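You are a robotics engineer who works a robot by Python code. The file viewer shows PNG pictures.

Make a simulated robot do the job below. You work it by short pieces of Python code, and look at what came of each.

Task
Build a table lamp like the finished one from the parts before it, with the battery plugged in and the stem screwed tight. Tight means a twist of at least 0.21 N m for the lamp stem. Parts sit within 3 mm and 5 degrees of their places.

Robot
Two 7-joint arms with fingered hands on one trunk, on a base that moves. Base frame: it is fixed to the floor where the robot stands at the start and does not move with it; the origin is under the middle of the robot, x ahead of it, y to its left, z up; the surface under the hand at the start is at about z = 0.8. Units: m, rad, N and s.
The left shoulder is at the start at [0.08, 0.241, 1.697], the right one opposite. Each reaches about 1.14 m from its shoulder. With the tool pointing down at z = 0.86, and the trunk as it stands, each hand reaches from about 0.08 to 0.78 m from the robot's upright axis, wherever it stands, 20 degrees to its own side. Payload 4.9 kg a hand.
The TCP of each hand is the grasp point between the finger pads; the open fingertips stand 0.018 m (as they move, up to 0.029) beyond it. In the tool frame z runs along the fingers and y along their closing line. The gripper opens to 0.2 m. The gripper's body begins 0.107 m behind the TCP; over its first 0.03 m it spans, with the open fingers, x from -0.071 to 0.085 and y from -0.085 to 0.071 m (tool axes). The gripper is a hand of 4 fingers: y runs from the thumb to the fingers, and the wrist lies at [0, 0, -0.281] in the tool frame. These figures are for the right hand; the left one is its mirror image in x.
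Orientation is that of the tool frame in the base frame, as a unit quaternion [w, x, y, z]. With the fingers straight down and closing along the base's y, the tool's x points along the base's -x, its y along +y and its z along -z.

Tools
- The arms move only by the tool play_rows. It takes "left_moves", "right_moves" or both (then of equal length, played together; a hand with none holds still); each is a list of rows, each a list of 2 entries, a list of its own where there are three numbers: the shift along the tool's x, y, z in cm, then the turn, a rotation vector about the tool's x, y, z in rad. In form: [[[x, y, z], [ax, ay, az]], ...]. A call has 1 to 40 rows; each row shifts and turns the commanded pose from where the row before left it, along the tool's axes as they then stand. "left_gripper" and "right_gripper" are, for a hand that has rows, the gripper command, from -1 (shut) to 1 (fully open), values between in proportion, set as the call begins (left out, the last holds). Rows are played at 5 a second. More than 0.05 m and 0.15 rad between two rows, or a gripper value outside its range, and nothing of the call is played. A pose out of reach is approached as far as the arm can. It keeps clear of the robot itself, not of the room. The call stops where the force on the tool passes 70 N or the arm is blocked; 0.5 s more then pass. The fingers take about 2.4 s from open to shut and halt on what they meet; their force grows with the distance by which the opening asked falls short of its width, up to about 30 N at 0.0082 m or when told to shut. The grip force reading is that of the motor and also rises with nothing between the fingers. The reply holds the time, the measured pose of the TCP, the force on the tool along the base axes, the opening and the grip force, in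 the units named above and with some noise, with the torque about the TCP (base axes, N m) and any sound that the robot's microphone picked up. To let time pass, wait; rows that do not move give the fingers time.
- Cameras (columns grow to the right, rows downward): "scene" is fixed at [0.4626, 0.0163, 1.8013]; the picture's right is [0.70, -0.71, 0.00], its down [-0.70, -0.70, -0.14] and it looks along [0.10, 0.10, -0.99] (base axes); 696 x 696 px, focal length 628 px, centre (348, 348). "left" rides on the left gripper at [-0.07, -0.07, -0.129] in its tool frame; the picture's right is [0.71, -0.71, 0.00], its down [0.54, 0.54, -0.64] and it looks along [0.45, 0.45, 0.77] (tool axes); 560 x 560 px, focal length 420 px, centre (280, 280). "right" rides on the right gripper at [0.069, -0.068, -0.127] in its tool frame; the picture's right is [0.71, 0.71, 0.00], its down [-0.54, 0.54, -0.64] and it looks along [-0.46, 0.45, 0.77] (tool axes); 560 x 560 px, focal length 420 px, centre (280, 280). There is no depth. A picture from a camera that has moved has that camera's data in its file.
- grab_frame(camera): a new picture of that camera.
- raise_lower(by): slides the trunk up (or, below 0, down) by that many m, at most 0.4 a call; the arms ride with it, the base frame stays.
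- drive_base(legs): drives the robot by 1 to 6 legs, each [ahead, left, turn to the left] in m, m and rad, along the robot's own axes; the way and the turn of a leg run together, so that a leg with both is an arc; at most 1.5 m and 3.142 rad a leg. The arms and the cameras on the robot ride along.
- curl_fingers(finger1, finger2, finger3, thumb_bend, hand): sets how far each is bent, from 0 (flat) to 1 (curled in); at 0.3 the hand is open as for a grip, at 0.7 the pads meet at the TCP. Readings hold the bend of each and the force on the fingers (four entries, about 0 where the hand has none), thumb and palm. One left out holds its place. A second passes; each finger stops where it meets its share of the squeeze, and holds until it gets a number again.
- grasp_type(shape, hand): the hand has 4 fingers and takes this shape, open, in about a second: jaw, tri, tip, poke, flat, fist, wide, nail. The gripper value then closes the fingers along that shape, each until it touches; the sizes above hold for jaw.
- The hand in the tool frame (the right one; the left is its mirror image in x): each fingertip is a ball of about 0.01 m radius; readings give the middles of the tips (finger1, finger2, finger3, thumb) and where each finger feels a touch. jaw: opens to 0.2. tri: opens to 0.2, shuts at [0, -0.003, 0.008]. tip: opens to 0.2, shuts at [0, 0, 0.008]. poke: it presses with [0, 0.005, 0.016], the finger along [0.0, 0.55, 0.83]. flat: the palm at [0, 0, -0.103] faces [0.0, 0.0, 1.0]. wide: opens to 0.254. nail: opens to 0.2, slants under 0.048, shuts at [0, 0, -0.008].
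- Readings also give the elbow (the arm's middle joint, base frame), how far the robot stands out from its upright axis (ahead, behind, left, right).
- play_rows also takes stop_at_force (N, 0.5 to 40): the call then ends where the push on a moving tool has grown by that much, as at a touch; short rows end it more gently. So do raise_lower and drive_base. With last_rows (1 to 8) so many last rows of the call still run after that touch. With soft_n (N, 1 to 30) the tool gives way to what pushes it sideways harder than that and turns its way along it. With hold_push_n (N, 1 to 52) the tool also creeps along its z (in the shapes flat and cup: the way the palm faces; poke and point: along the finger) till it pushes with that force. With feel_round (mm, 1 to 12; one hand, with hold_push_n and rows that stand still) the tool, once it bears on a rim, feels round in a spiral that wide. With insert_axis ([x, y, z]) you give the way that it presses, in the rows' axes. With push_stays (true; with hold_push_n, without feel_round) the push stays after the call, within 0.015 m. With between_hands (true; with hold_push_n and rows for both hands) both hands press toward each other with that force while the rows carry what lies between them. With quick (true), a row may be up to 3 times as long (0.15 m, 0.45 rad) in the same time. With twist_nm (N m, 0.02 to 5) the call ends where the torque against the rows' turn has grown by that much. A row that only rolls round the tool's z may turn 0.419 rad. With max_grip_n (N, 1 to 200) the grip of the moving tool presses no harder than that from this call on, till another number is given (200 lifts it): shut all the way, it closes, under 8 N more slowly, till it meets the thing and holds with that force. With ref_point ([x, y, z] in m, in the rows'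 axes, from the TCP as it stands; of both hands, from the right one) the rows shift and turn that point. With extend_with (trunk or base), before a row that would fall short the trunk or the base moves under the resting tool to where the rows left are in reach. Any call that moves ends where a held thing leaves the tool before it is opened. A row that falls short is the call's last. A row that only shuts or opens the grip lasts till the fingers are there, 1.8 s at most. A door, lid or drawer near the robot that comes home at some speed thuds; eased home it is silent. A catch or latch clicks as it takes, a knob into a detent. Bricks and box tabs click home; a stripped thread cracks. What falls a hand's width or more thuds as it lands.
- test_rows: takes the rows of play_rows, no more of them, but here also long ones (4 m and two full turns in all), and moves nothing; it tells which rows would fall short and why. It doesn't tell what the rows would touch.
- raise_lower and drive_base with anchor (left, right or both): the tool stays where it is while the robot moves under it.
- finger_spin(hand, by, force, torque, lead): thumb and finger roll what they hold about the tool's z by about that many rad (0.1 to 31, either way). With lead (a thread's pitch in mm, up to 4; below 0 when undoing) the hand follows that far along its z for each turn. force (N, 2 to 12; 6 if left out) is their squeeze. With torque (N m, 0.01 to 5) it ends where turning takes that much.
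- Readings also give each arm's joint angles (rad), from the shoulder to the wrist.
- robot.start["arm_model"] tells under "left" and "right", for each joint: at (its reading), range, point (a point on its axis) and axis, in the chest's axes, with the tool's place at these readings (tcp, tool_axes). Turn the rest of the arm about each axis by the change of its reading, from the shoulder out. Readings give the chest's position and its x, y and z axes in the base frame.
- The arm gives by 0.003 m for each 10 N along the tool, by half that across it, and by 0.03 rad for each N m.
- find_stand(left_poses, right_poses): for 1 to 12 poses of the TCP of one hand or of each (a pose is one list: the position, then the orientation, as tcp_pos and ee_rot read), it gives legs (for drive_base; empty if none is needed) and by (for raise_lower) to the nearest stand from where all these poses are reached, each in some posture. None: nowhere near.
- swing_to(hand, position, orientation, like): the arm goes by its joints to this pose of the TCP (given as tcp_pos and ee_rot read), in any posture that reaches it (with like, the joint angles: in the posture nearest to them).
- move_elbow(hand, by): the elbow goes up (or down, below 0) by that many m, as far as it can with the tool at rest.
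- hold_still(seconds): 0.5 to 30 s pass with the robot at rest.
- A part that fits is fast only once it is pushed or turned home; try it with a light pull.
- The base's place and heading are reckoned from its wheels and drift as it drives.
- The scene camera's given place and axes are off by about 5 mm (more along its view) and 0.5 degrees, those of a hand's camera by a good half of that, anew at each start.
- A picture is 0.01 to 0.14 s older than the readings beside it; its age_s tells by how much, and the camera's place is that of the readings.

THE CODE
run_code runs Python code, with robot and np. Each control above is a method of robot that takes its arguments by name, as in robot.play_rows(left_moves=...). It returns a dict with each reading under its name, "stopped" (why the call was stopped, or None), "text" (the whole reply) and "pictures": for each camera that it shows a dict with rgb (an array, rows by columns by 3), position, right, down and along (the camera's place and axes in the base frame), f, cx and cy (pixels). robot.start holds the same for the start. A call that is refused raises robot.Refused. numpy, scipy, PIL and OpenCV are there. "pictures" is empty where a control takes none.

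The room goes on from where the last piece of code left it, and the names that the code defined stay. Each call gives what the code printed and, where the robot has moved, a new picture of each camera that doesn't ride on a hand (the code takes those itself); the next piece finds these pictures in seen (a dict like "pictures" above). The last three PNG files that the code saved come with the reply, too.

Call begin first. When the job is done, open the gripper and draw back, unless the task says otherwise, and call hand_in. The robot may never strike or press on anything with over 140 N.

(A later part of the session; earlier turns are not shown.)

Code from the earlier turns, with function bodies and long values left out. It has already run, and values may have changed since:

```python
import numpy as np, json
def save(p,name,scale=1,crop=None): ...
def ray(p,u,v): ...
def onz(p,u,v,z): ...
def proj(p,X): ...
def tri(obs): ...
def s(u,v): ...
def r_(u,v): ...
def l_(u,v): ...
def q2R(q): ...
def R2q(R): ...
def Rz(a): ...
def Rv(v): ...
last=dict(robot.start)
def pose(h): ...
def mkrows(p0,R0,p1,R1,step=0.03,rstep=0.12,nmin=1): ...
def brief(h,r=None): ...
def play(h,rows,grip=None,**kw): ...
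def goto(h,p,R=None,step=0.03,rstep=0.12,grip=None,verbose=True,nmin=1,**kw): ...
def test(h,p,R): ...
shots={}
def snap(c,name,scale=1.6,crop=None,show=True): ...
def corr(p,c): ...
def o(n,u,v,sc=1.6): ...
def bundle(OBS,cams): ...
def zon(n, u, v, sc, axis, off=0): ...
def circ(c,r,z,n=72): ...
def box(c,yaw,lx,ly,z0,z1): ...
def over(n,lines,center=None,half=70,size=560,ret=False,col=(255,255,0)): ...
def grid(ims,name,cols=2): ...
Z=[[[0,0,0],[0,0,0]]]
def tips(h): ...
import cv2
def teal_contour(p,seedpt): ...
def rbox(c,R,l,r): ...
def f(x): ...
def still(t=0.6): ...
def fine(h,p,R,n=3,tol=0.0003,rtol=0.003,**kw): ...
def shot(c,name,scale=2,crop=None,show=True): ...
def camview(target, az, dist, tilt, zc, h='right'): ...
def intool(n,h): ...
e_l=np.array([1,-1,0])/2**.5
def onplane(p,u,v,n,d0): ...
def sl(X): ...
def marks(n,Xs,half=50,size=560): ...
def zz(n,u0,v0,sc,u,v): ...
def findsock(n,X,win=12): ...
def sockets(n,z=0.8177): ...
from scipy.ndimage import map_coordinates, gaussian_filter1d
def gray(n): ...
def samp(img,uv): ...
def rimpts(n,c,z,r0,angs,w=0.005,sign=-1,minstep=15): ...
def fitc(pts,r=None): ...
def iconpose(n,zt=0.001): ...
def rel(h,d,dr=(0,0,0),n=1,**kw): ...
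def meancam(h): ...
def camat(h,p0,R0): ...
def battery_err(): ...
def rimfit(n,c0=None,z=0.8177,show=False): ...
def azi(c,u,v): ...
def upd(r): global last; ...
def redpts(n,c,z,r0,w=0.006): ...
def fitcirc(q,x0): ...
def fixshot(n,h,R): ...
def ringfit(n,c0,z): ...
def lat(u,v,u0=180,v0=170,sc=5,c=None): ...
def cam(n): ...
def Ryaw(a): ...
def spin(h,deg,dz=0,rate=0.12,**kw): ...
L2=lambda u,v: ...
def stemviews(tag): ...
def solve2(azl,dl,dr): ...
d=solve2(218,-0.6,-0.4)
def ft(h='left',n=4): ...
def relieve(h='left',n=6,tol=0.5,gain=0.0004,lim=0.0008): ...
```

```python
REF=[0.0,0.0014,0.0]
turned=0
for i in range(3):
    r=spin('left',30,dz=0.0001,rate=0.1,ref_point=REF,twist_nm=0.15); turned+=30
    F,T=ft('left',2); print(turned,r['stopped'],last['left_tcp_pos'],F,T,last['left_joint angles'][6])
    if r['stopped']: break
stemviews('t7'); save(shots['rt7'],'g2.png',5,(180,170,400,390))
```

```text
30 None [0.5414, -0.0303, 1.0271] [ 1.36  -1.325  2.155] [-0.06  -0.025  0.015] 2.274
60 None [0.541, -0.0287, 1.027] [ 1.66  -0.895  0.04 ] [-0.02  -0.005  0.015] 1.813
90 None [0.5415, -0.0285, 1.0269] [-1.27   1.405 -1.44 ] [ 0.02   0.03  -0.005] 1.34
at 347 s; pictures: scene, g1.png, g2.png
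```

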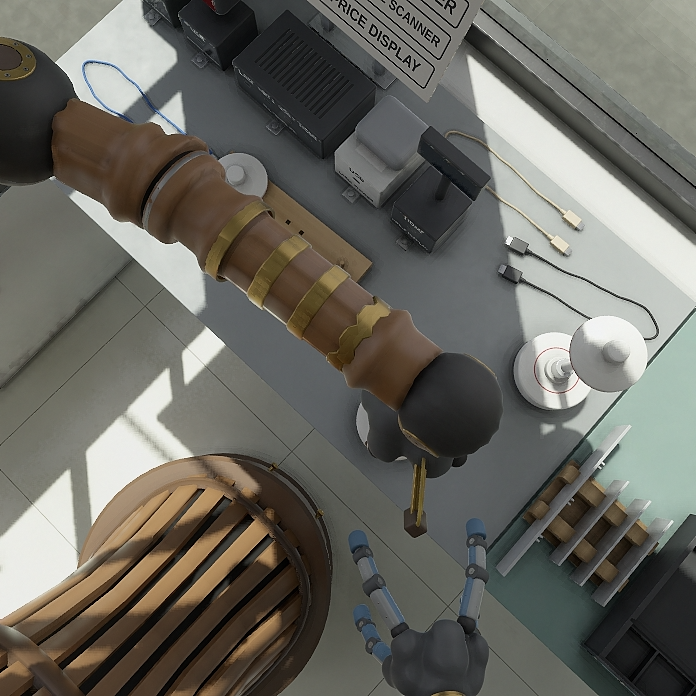

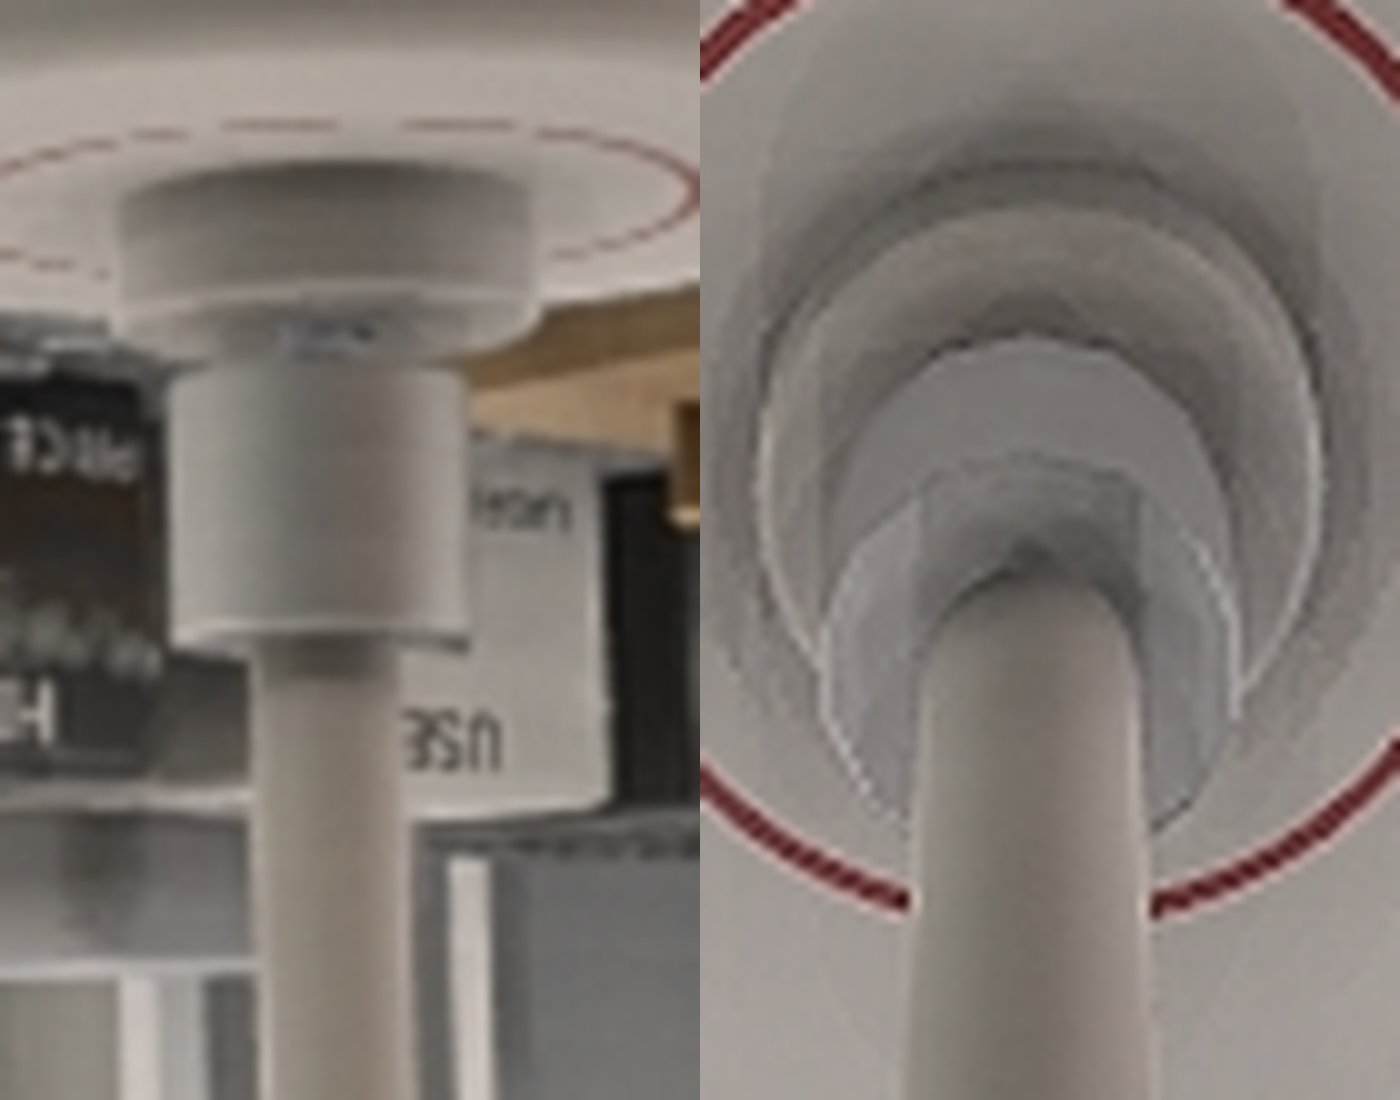

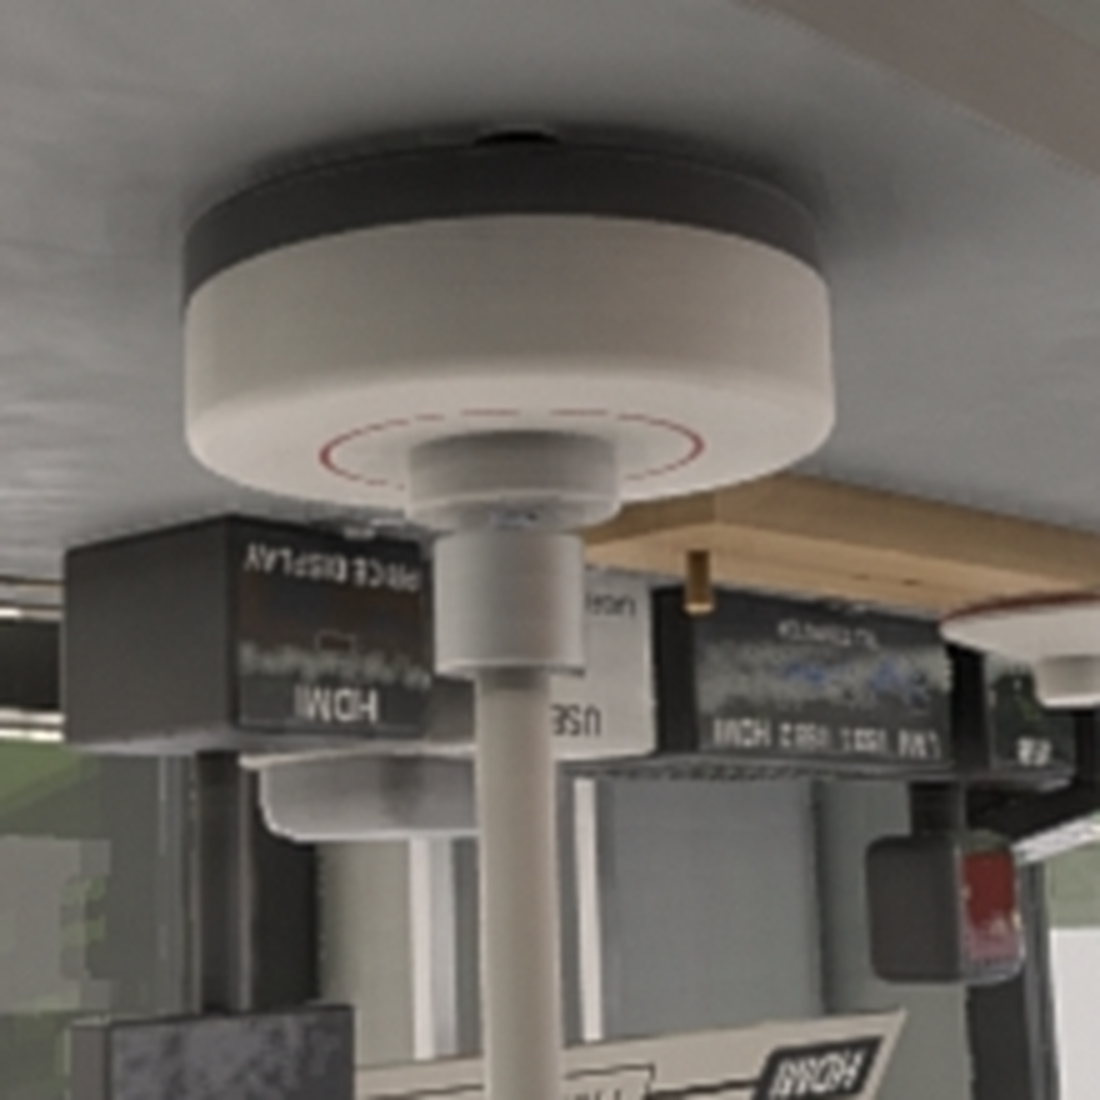

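```python
def collar_v(n):
    g=gray(n); vs=np.arange(294,309,0.05); out=[]
    pr=np.mean([samp(g,np.stack([np.full_like(vs,u),vs],1)) for u in np.arange(279,286,1.)],0)
    d=gaussian_filter1d(pr,10,order=1); return vs[np.argmin(d)]
def footshift(n,ref='rt6'):
    a=gray(ref)[190:204,262:304]; b=gray(n)[190:204,262:304]
    f=lambda g:(np.clip(28-g,0,None).sum(0)@np.arange(g.shape[1]))/max(1e-6,np.clip(28-g,0,None).sum())
    return f(b)-f(a)
print([(n,round(collar_v(n),2)) for n in ['rt5','rt6','rt7']])
def state(tag=''):
    F,T=ft('left',2); snap('right','tmp',show=False)
    print(tag,'turned',turned,'tcp',last['left_tcp_pos'],'F',F,'T',T,'j7',last['left_joint angles'][6],'collar v %.2f'%collar_v('tmp'),'foot %.2f'%footshift('tmp'))
    return F,T
for i in range(4):
    if last['left_joint angles'][6]<-1.85: break
    r=spin('left',58,rate=0.1,ref_point=REF,twist_nm=0.15,hold_push_n=4); turned+=58
    state(r['stopped'])
    if r['stopped']: break
print(last['left_joint angles'],last['left_elbow'])
stemviews('t8')
```

```text
[('rt5', np.float64(303.35)), ('rt6', np.float64(303.25)), ('rt7', np.float64(303.15))]
None turned 148 tcp [0.543, -0.0283, 1.0269] F [0.95  2.28  3.095] T [ 0.03  0.   -0.02] j7 0.382 collar v 303.00 foot -0.16
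None turned 206 tcp [0.5446, -0.0276, 1.0256] F [2.11  1.955 2.34 ] T [ 0.03  -0.045  0.01 ] j7 -0.585 collar v 302.75 foot -0.45
None turned 264 tcp [0.5443, -0.0292, 1.0273] F [2.49  0.255 4.61 ] T [-0.005 -0.01   0.03 ] j7 -1.571 collar v 302.40 foot -0.39
None turned 322 tcp [0.5453, -0.0311, 1.0256] F [ 2.025 -1.46   2.57 ] T [-0.005 -0.02   0.025] j7 -2.552 collar v 302.30 foot 0.26
[0.319, 1.468, -2.037, 1.852, 1.316, -1.162, -2.552] [0.5108, 0.345, 1.4817]
at 363 s; pictures: scene, g1.png
```

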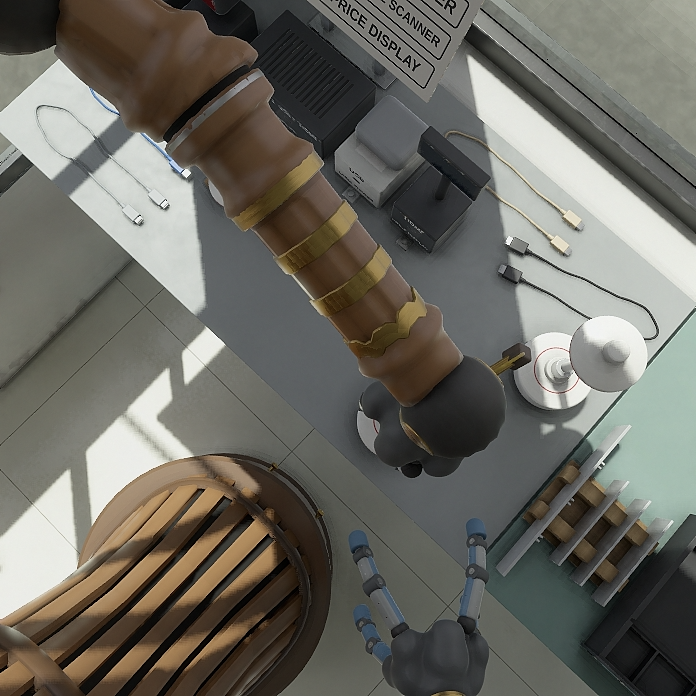

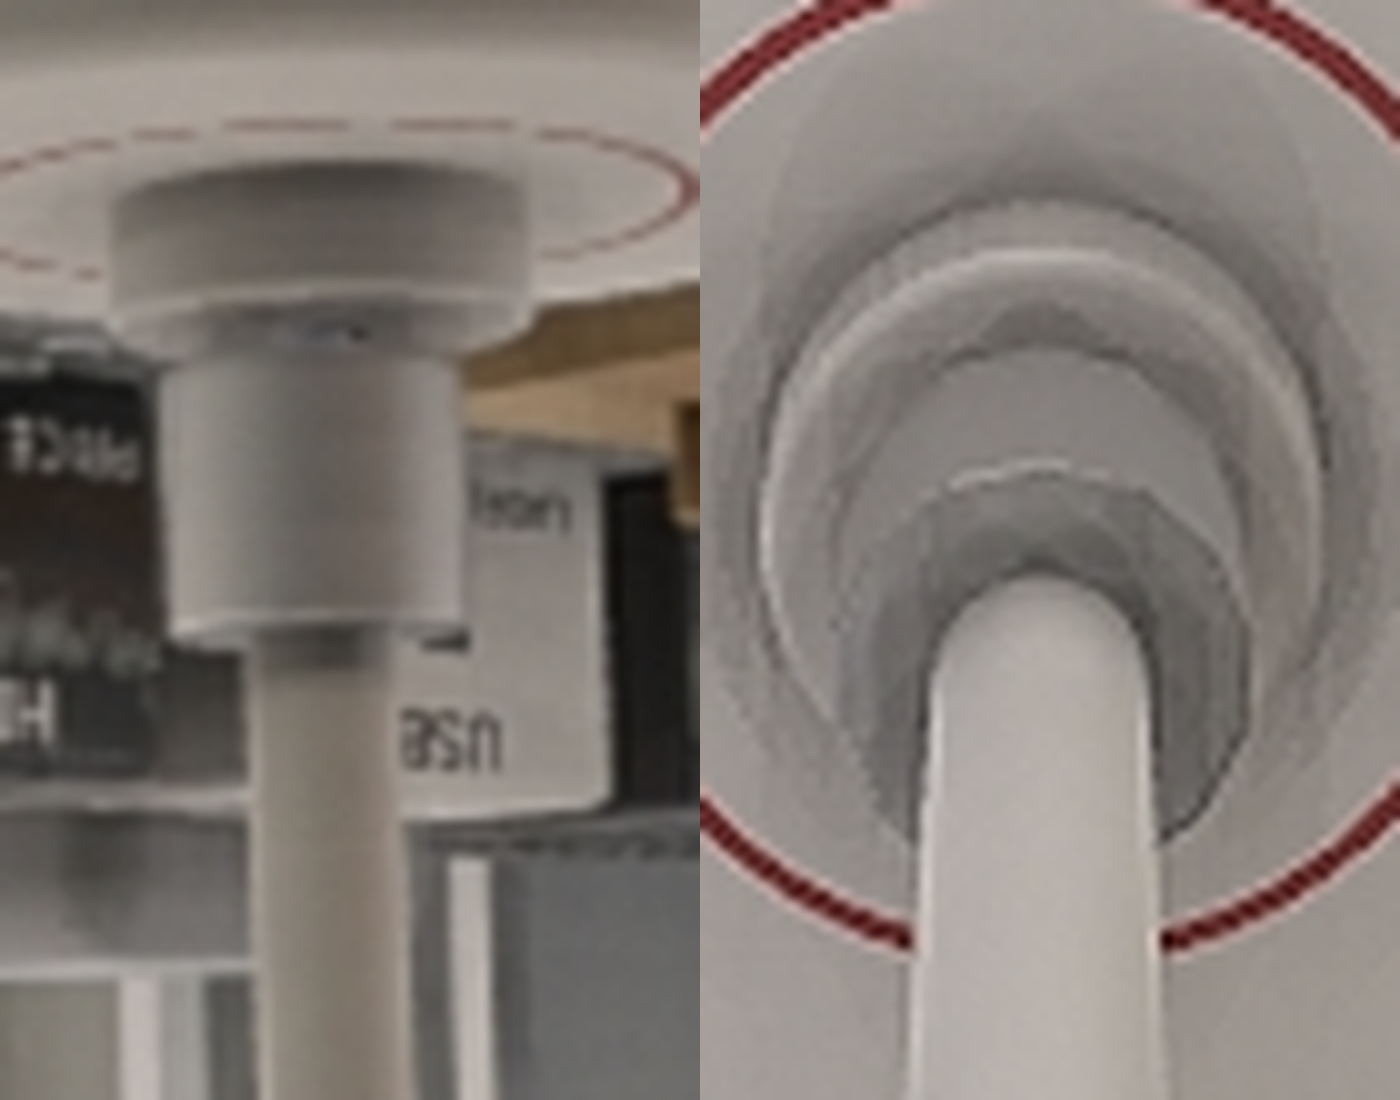

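```python
def center():
    T=tips('left'); return [float((T[0,0]+T[2,0])/2),float((T[1,1]+T[3,1])/2),0.0]
def regrip(back=315,force=20):
    relieve(n=5,tol=0.7)
    F,T=ft('left',1); rel('left',[0,0,float(np.clip(F[2]*0.0003,-0.002,0.003))])
    c=center(); p0,R0=pose('left')
    play('left',Z*4,-0.6); brief('left')
    play('left',[[[c[0]*100,c[1]*100,0],[0,0,0]]])
    spin('left',-back,rate=0.25); still(0.5)
    snap('left','tmpl',show=False); print('after rewind',last['left_joint angles'],last['left_elbow'],last['left_tcp_pos'])
regrip()
save(shots['tmpl'],'g1.png',2); state()
```

```text
F [ 2.37   -1.5133  2.8433] T [ 0.     -0.0067  0.0067]
F [1.93   0.0467 2.6867] T [ 0.0067 -0.0267 -0.0267]
F [0.98   0.6833 5.38  ] T [ 0.0267 -0.0167  0.    ]
F [-0.3867 -0.2267  3.1733] T [-0.      0.0133 -0.0067]
left t=373.2 pos [ 0.5461 -0.031   1.0258] q [ 0.004 -0.273  0.962  0.003] F [0.0, -0.3, 0.4] T [-0.02, 0.0, 0.0] open 0.0405 gf 0.1 ff [0.0, 0.0, 0.0, 0.1, 0.0, 0.0] stopped: None
after rewind [0.464, 0.719, -1.433, 1.852, 0.744, -1.864, 2.524] [0.3641, 0.3398, 1.2134] [0.5455, -0.0286, 1.0252]
 turned 322 tcp [0.5456, -0.0285, 1.0252] F [-0.275  0.11   0.085] T [ 0.005  0.01  -0.01 ] j7 2.522 collar v 302.20 foot -0.37
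at 380 s; pictures: scene, g1.png
```

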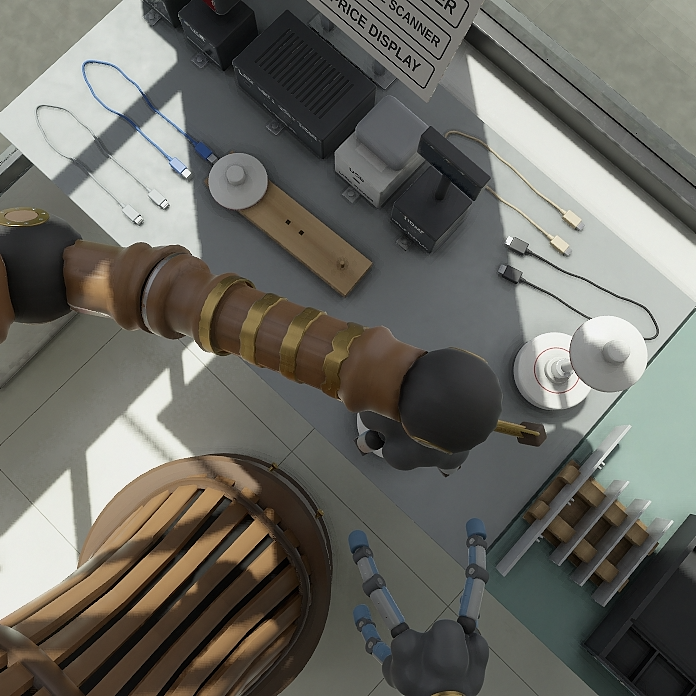

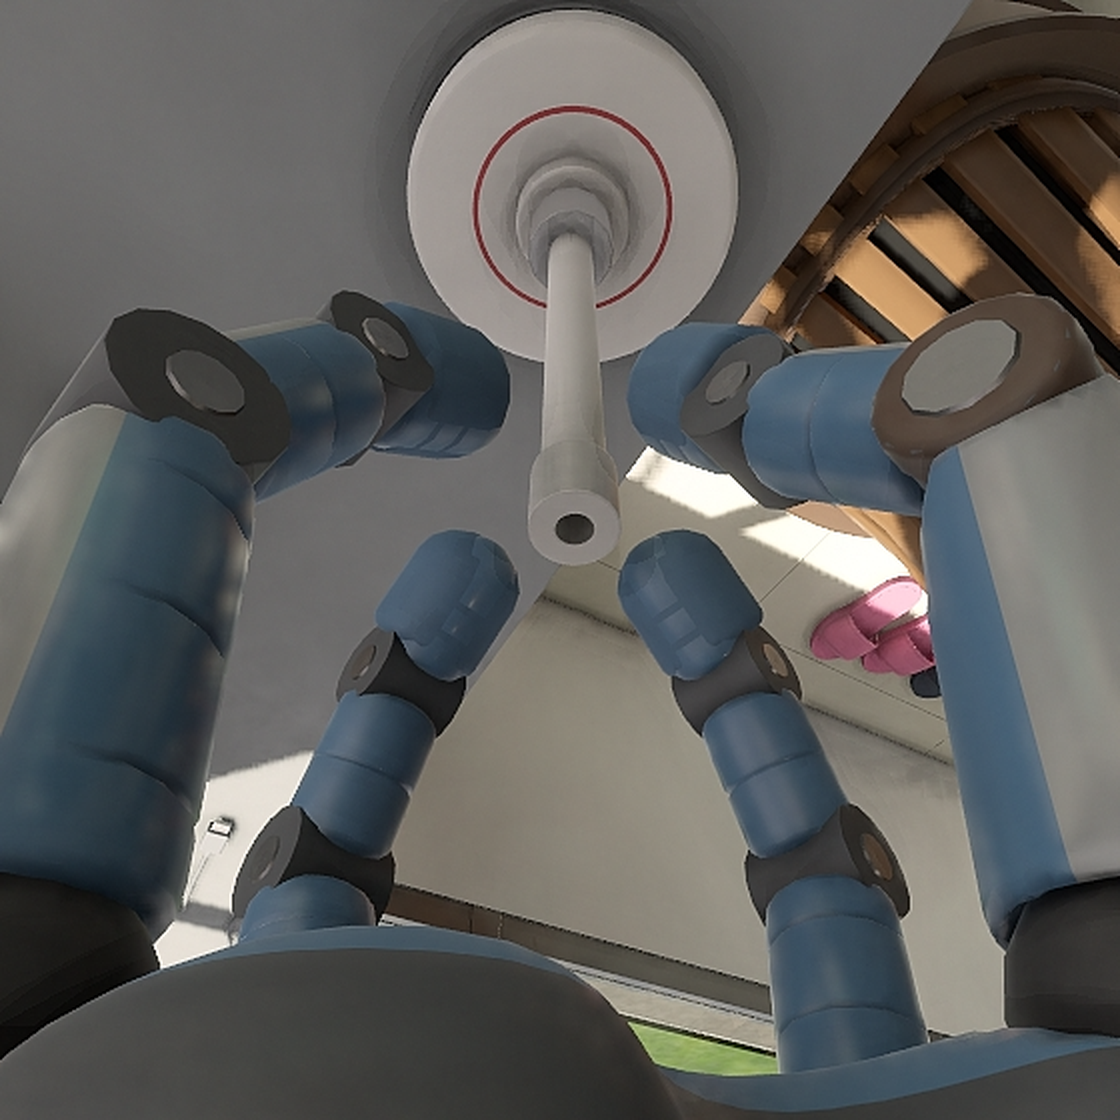

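```python
def bore(n):
    g=gray(n); u0,v0=268,246; sub=cv2.resize(g[v0:v0+38,u0:u0+32],None,fx=8,fy=8,interpolation=cv2.INTER_CUBIC)
    m=(sub<0.68*np.percentile(sub,70)).astype(np.uint8); k,lab,st,ce=cv2.connectedComponentsWithStats(m)
    ok=[i for i in range(1,k) if 8000<st[i,4]<22000 and st[i,0]>0 and st[i,1]>0 and st[i,0]+st[i,2]<sub.shape[1] and st[i,1]+st[i,3]<sub.shape[0]]
    if not ok: return None
    i=ok[0]; return np.array([u0,v0])+(ce[i]+.5)/8
print([(n,bore(n)) for n in ['tmpl','s4','s5','lt8']])
def centre_and_grip(force=20):
    b=bore('tmpl'); print('bore',b)
    if b is not None:
        dl=(b[0]-283.5)*0.16/420
        play('left',[[[float(dl*e_l[0]*100),float(dl*e_l[1]*100),0],[0,0,0]]])
    play('left',Z*6,-1,max_grip_n=6); still(0.5)
    play('left',Z*8,-1,max_grip_n=force); still(1.0); brief('left'); print('centre',center(),last['left_mean force'],last.get('left_touch'))
def stroke(seg=45,tw=0.12,push=4,j7min=-2.7):
    global turned
    while True:
        j=last['left_joint angles'][6]; a=min(seg,np.degrees(j-j7min))
        if a<12: return None
        r=spin('left',a,rate=0.1,ref_point=center(),twist_nm=tw,hold_push_n=push); turned+=round(a)
        F,T=state(r['stopped'])
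        if r['stopped'] or T[2]>0.1: return r
        if np.linalg.norm(F[:2])>1.2:
            d=np.r_[F[:2]*0.0004,0]; d*=min(1,0.0008/np.linalg.norm(d)); rel('left',d)
centre_and_grip()
relieve(n=3,tol=0.8)
r=stroke()
stemviews('t9')
```

```text
[('tmpl', array([287.3185, 264.5605])), ('s4', array([281.5783, 263.818 ])), ('s5', array([281.1737, 265.2545])), ('lt8', array([280.574 , 267.0144]))]
bore [287.3185 264.5605]
left t=387.0 pos [ 0.544  -0.0288  1.0254] q [ 0.003  0.12   0.993 -0.001] F [0.4, -0.7, 0.4] T [-0.08, -0.06, 0.06] open 0.0118 gf 20.1 ff [20.0, 17.2, 16.5, 0.1, 19.5, 0.0] stopped: None
centre [0.00020000000000000052, 0.0006499999999999995, 0.0] [0.65, -1.21, -0.29] [[-0.0092, 0.0005, 0.0092], [-0.0012, 0.009, 0.0067], [0.0079, 0.0009, 0.0074], [-0.0001, -0.0084, 0.0081]]
F [ 0.8233 -1.2367 -0.0567] T [-0.05 -0.02  0.01]
F [ 1.35   -1.2967 -0.0333] T [-0.0233 -0.0433  0.01  ]
F [-0.0967  0.12   -0.03  ] T [-0.01   -0.0067  0.0367]
None turned 367 tcp [0.5431, -0.0291, 1.0254] F [-1.305 -0.03   4.55 ] T [-0.025  0.055  0.035] j7 1.836 collar v 302.00 foot -0.73
None turned 412 tcp [0.5427, -0.0286, 1.0252] F [ 1.68  -1.865  4.79 ] T [-0.04   0.015  0.01 ] j7 1.136 collar v 301.85 foot -0.77
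None turned 457 tcp [0.5433, -0.0291, 1.0244] F [ 1.215 -1.595  2.43 ] T [-0.03   0.015  0.035] j7 0.419 collar v 301.55 foot -0.85
None turned 502 tcp [0.5453, -0.0292, 1.0244] F [-2.3   -0.085  2.99 ] T [0.01  0.04  0.035] j7 -0.319 collar v 301.20 foot -0.41
None turned 547 tcp [0.5453, -0.0295, 1.0243] F [-0.625  0.01   2.64 ] T [0.01  0.025 0.045] j7 -1.066 collar v 301.30 foot -0.89
None turned 592 tcp [0.5462, -0.0303, 1.0232] F [-0.62  0.11  2.67] T [-0.005  0.02   0.05 ] j7 -1.806 collar v 301.10 foot -0.54
None turned 637 tcp [0.5461, -0.0306, 1.0228] F [-2.29  -0.125  5.33 ] T [-0.005  0.05   0.02 ] j7 -2.571 collar v 300.90 foot -1.36
at 419 s; pictures: scene, g1.png
```

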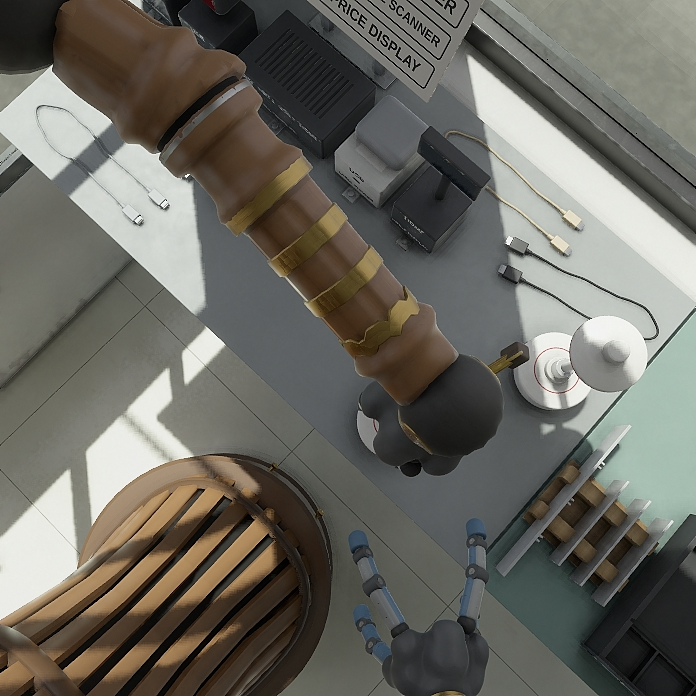

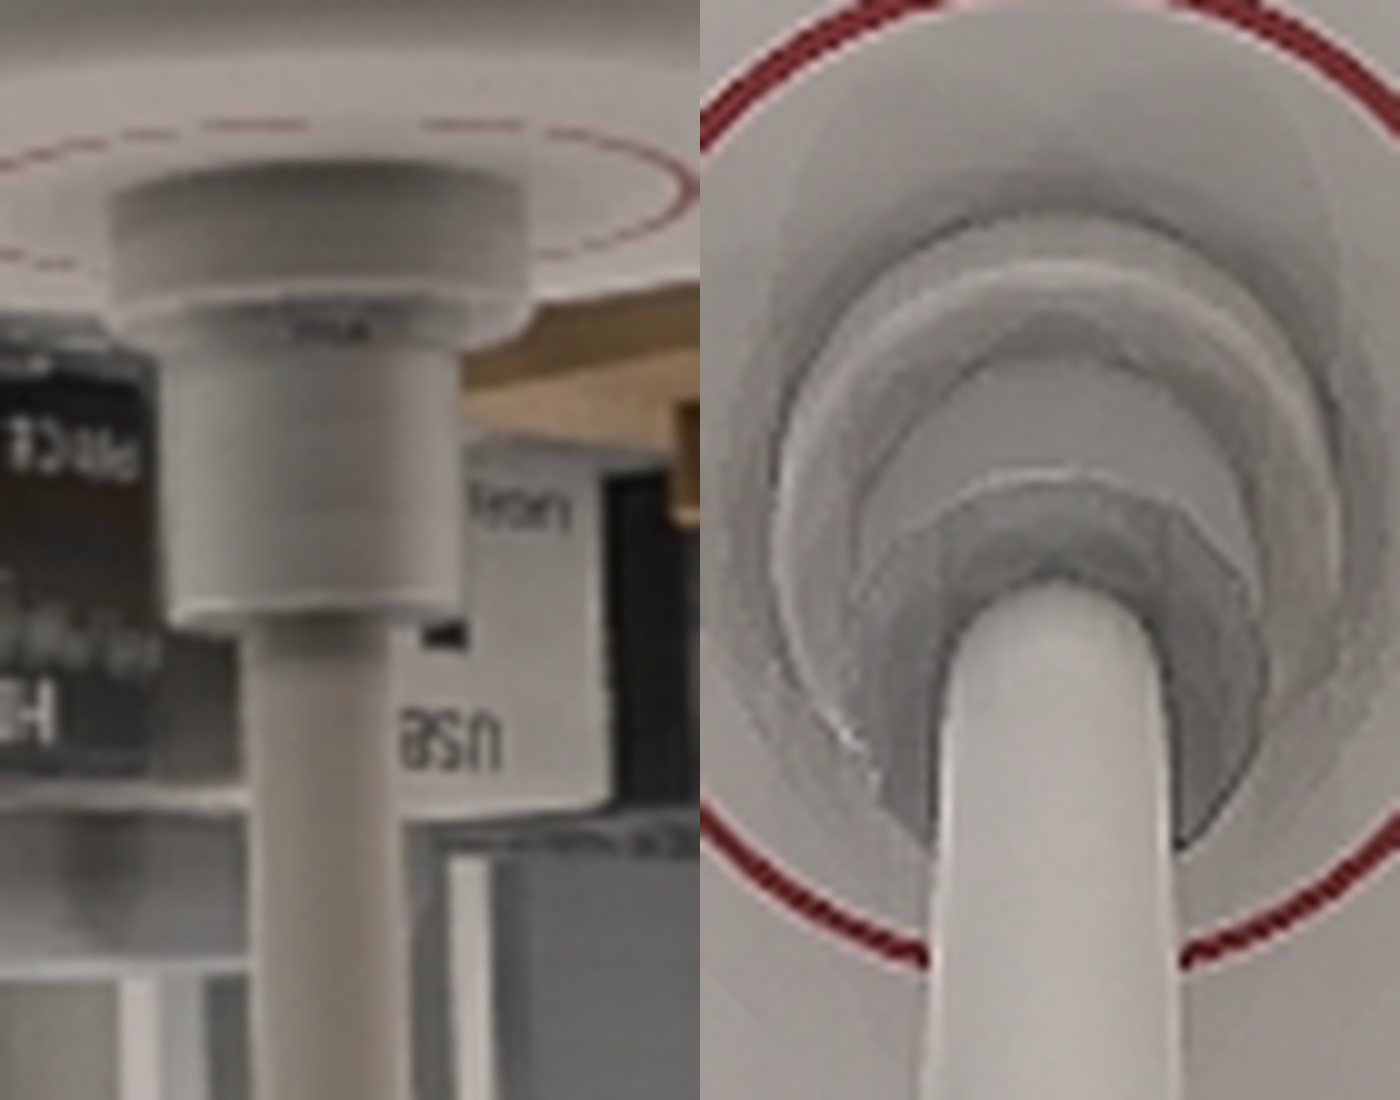

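```python
regrip(); centre_and_grip(); relieve(n=3,tol=0.8)
r=stroke()
stemviews('t10')
```

```text
F [-0.25   -0.7533  3.3333] T [-0.02    0.0067  0.0133]
F [0.1933 0.9267 5.5567] T [ 0.     -0.02    0.0367]
F [ 0.2533 -0.28    5.2567] T [-0.0067 -0.0233  0.0233]
left t=428.8 pos [ 0.5447 -0.0307  1.0218] q [ 0.004 -0.275  0.961  0.001] F [0.9, 0.4, 0.1] T [0.04, -0.02, -0.01] open 0.0395 gf 0.1 ff [0.0, 0.0, 0.0, 0.1, 0.1, 0.0] stopped: None
after rewind [0.466, 0.752, -1.468, 1.847, 0.775, -1.84, 2.557] [0.3742, 0.3449, 1.2263] [0.5442, -0.0283, 1.0237]
bore [284.4697 267.5044]
left t=440.1 pos [ 0.5442 -0.0286  1.0234] q [0.001 0.117 0.993 0.001] F [-0.1, -2.0, -0.2] T [-0.09, 0.03, -0.04] open 0.01 gf 14.7 ff [12.1, 13.2, 12.9, 0.0, 15.6, 0.0] stopped: None
centre [-0.0009499999999999995, 0.0013500000000000005, 0.0] [-0.62, -1.41, -0.01] [[-0.0093, -0.0008, 0.0078], [0.0011, 0.0102, 0.008], [0.009, 0.0008, 0.0076], [-0.0009, -0.0076, 0.01]]
F [-0.43   -1.5333  0.1967] T [-0.0633  0.04   -0.0367]
F [ 0.0567 -1.7133  0.0267] T [-0.0433  0.0433 -0.0133]
F [-1.3067  0.06    0.1167] T [-0.0033  0.04   -0.0333]
None turned 682 tcp [0.5422, -0.0299, 1.0227] F [-0.965 -2.385  4.645] T [-0.02   0.04   0.015] j7 1.868 collar v 300.85 foot -0.95
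None turned 727 tcp [0.5428, -0.0304, 1.0219] F [-0.9    1.045  2.885] T [ 0.005  0.04  -0.005] j7 1.159 collar v 300.45 foot -1.04
None turned 772 tcp [0.5433, -0.0275, 1.022] F [-1.47   1.45   2.855] T [0.   0.01 0.  ] j7 0.435 collar v 300.30 foot -1.26
None turned 817 tcp [0.5457, -0.0278, 1.0224] F [0.08 0.62 5.18] T [0.01  0.025 0.035] j7 -0.298 collar v 300.35 foot -1.83
None turned 862 tcp [0.5462, -0.0284, 1.021] F [ 1.55  -1.495  2.845] T [-0.01 -0.05  0.04] j7 -1.045 collar v 300.15 foot -1.25
None turned 907 tcp [0.5471, -0.0293, 1.0211] F [-1.44   0.965  3.04 ] T [0.025 0.01  0.045] j7 -1.808 collar v 299.95 foot -1.56
None turned 952 tcp [0.5456, -0.0314, 1.0214] F [ 1.085 -1.43   2.655] T [-0.06  -0.015  0.015] j7 -2.56 collar v 299.70 foot -1.29
at 471 s; pictures: scene, g1.png
```

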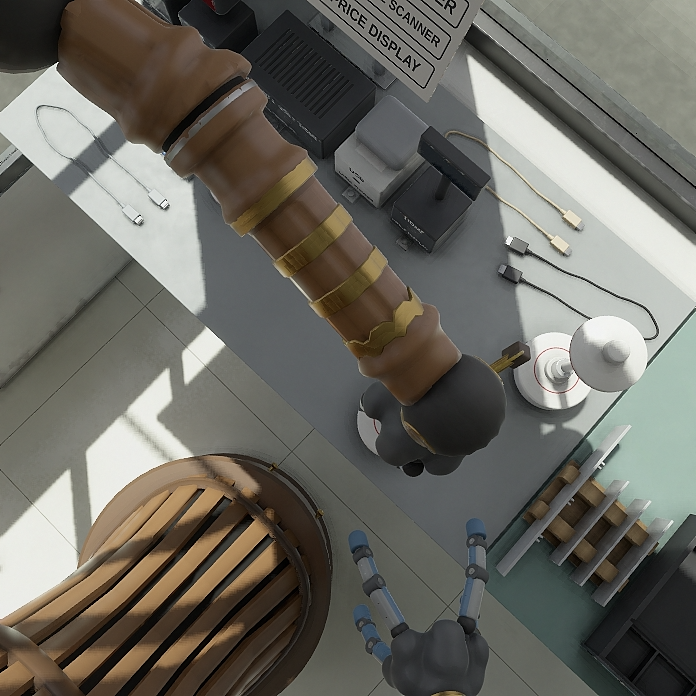

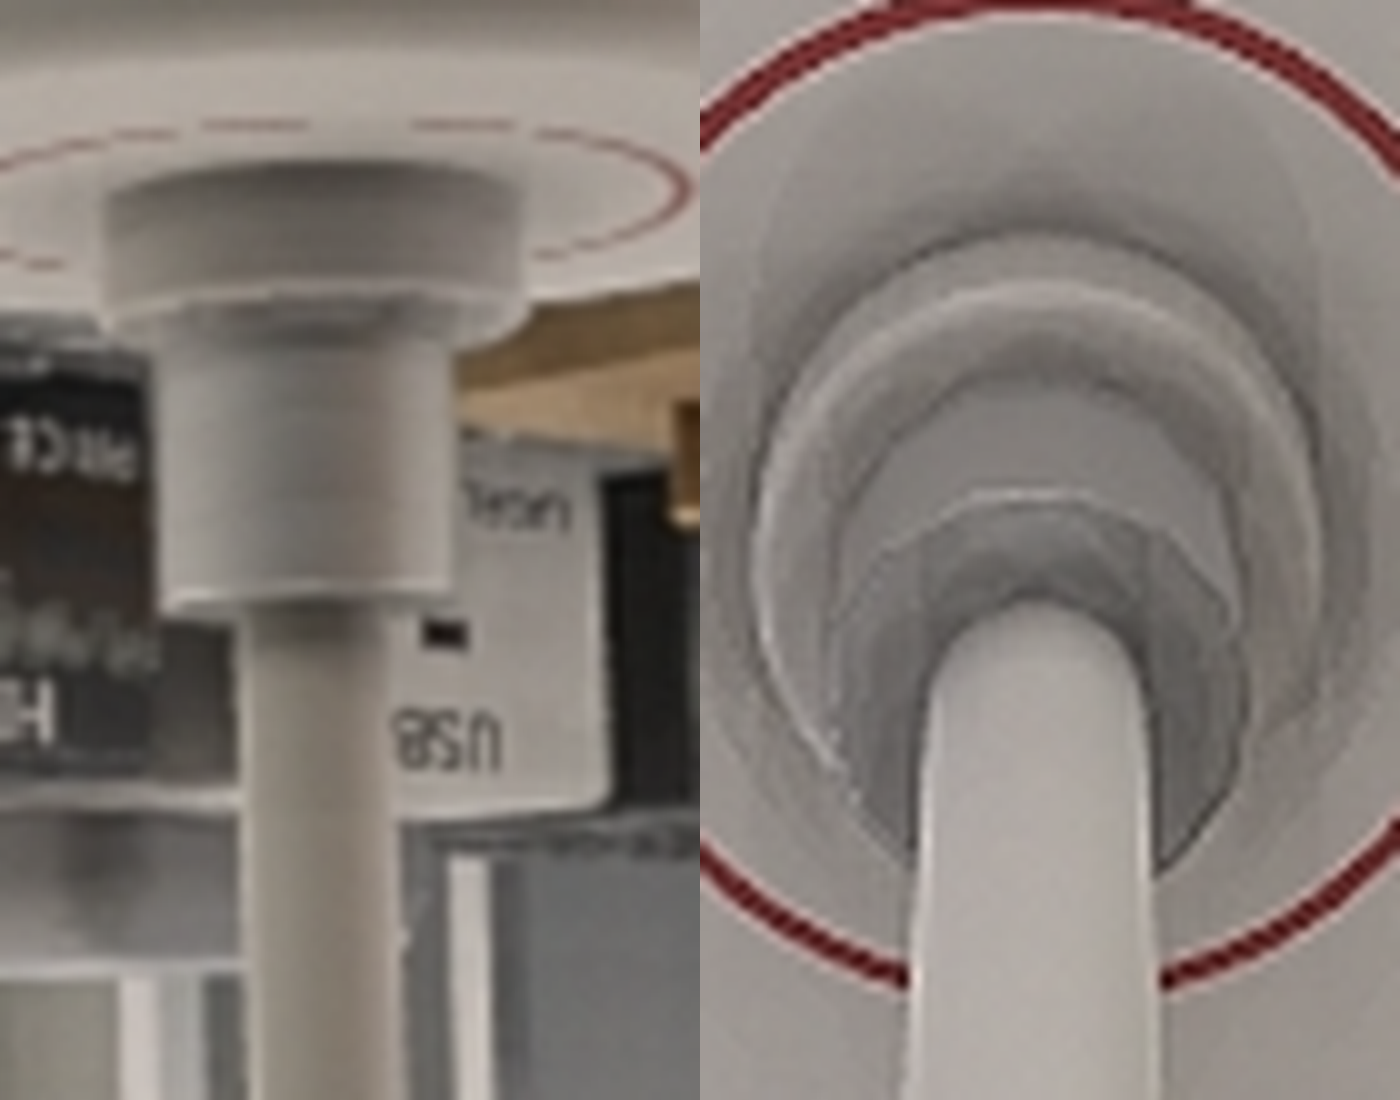

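```python
def stroke(seg=45,tw=0.12,push=4,j7min=-2.7,rate=0.1):
    global turned
    while True:
        j=last['left_joint angles'][6]; a=min(seg,np.degrees(j-j7min))
        if a<12: return None
        r=spin('left',a,rate=rate,ref_point=center(),twist_nm=tw,hold_push_n=push); turned+=round(a)
        F,T=state(r['stopped'])
        if r['stopped'] or T[2]>0.09 or abs(footshift('tmp'))>4: return r
        if np.linalg.norm(F[:2])>1.2:
            d=np.r_[F[:2]*0.0004,0]; d*=min(1,0.0008/np.linalg.norm(d)); rel('left',d)
regrip(); centre_and_grip(); relieve(n=3,tol=0.8)
r=stroke(seg=30,tw=0.1,rate=0.06,push=6)
stemviews('t11'); save(shots['rt11'],'g2.png',5,(180,170,400,390))
```

```text
F [-0.59    0.0233  2.78  ] T [-0.0267 -0.0067  0.0167]
left t=475.6 pos [ 0.5455 -0.0313  1.0217] q [ 0.003 -0.276  0.961  0.002] F [-0.3, -0.4, -0.8] T [-0.02, 0.02, 0.02] open 0.0398 gf 0.2 ff [0.0, 0.0, 0.0, 0.1, 0.0, 0.0] stopped: None
after rewind [0.463, 0.717, -1.438, 1.843, 0.74, -1.859, 2.532] [0.3646, 0.3385, 1.2128] [0.5445, -0.0299, 1.0208]
bore [284.7408 269.196 ]
left t=487.3 pos [ 0.5439 -0.0307  1.0207] q [0.003 0.114 0.993 0.001] F [1.7, 0.9, 0.0] T [0.08, -0.03, 0.02] open 0.0122 gf 20.0 ff [18.1, 19.4, 15.9, 0.0, 18.6, 0.1] stopped: None
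centre [0.0009500000000000003, -0.0003499999999999996, 0.0] [1.36, 0.74, -0.12] [[-0.009, 0.001, 0.0079], [0.0004, 0.0091, 0.0094], [0.009, -0.0006, 0.0068], [-0.0004, -0.0087, 0.0078]]
F [1.4733 0.7567 0.0967] T [ 0.0233 -0.05   -0.0333]
F [0.57   1.4433 0.1667] T [ 0.03    0.0067 -0.0333]
F [-0.59   -1.5533 -0.14  ] T [-0.0267 -0.0033 -0.0333]
None turned 982 tcp [0.5459, -0.0298, 1.0192] F [-0.655 -2.41   4.47 ] T [-0.035  0.01   0.035] j7 2.077 collar v 299.45 foot -1.15
None turned 1012 tcp [0.5458, -0.0301, 1.0188] F [ 0.715 -0.735  6.715] T [-0.015 -0.005  0.02 ] j7 1.618 collar v 299.30 foot -1.64
None turned 1042 tcp [0.5444, -0.0308, 1.0185] F [0.97  0.2   6.705] T [-0.035  0.015  0.005] j7 1.15 collar v 299.35 foot -1.36
None turned 1072 tcp [0.5441, -0.0309, 1.0184] F [0.475 0.515 6.44 ] T [-0.01   0.     0.025] j7 0.677 collar v 299.25 foot -1.01
None turned 1102 tcp [0.5437, -0.0305, 1.018] F [-0.405 -1.69   6.82 ] T [-0.03   0.     0.015] j7 0.19 collar v 299.15 foot -1.50
None turned 1132 tcp [0.5433, -0.0306, 1.018] F [1.24 0.48 4.23] T [0.01 0.02 0.04] j7 -0.297 collar v 299.10 foot -1.51
None turned 1162 tcp [0.5433, -0.03, 1.0178] F [-0.655 -1.245  7.035] T [-0.045  0.02   0.02 ] j7 -0.796 collar v 298.95 foot -1.28
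None turned 1192 tcp [0.5455, -0.0292, 1.0189] F [-2.43   0.565  6.26 ] T [0.005 0.055 0.03 ] j7 -1.297 collar v 298.90 foot -1.25
None turned 1222 tcp [0.5456, -0.0289, 1.0188] F [-0.92  -0.115  5.765] T [0.01  0.025 0.04 ] j7 -1.796 collar v 298.75 foot -1.33
None turned 1252 tcp [0.5459, -0.0288, 1.0186] F [0.415 0.085 6.695] T [-0.015  0.005  0.045] j7 -2.295 collar v 298.55 foot -1.45
None turned 1275 tcp [0.5446, -0.0296, 1.0192] F [-0.145 -0.53   6.735] T [0.    0.    0.025] j7 -2.691 collar v 298.40 foot -1.57
at 531 s; pictures: scene, g1.png, g2.png
```

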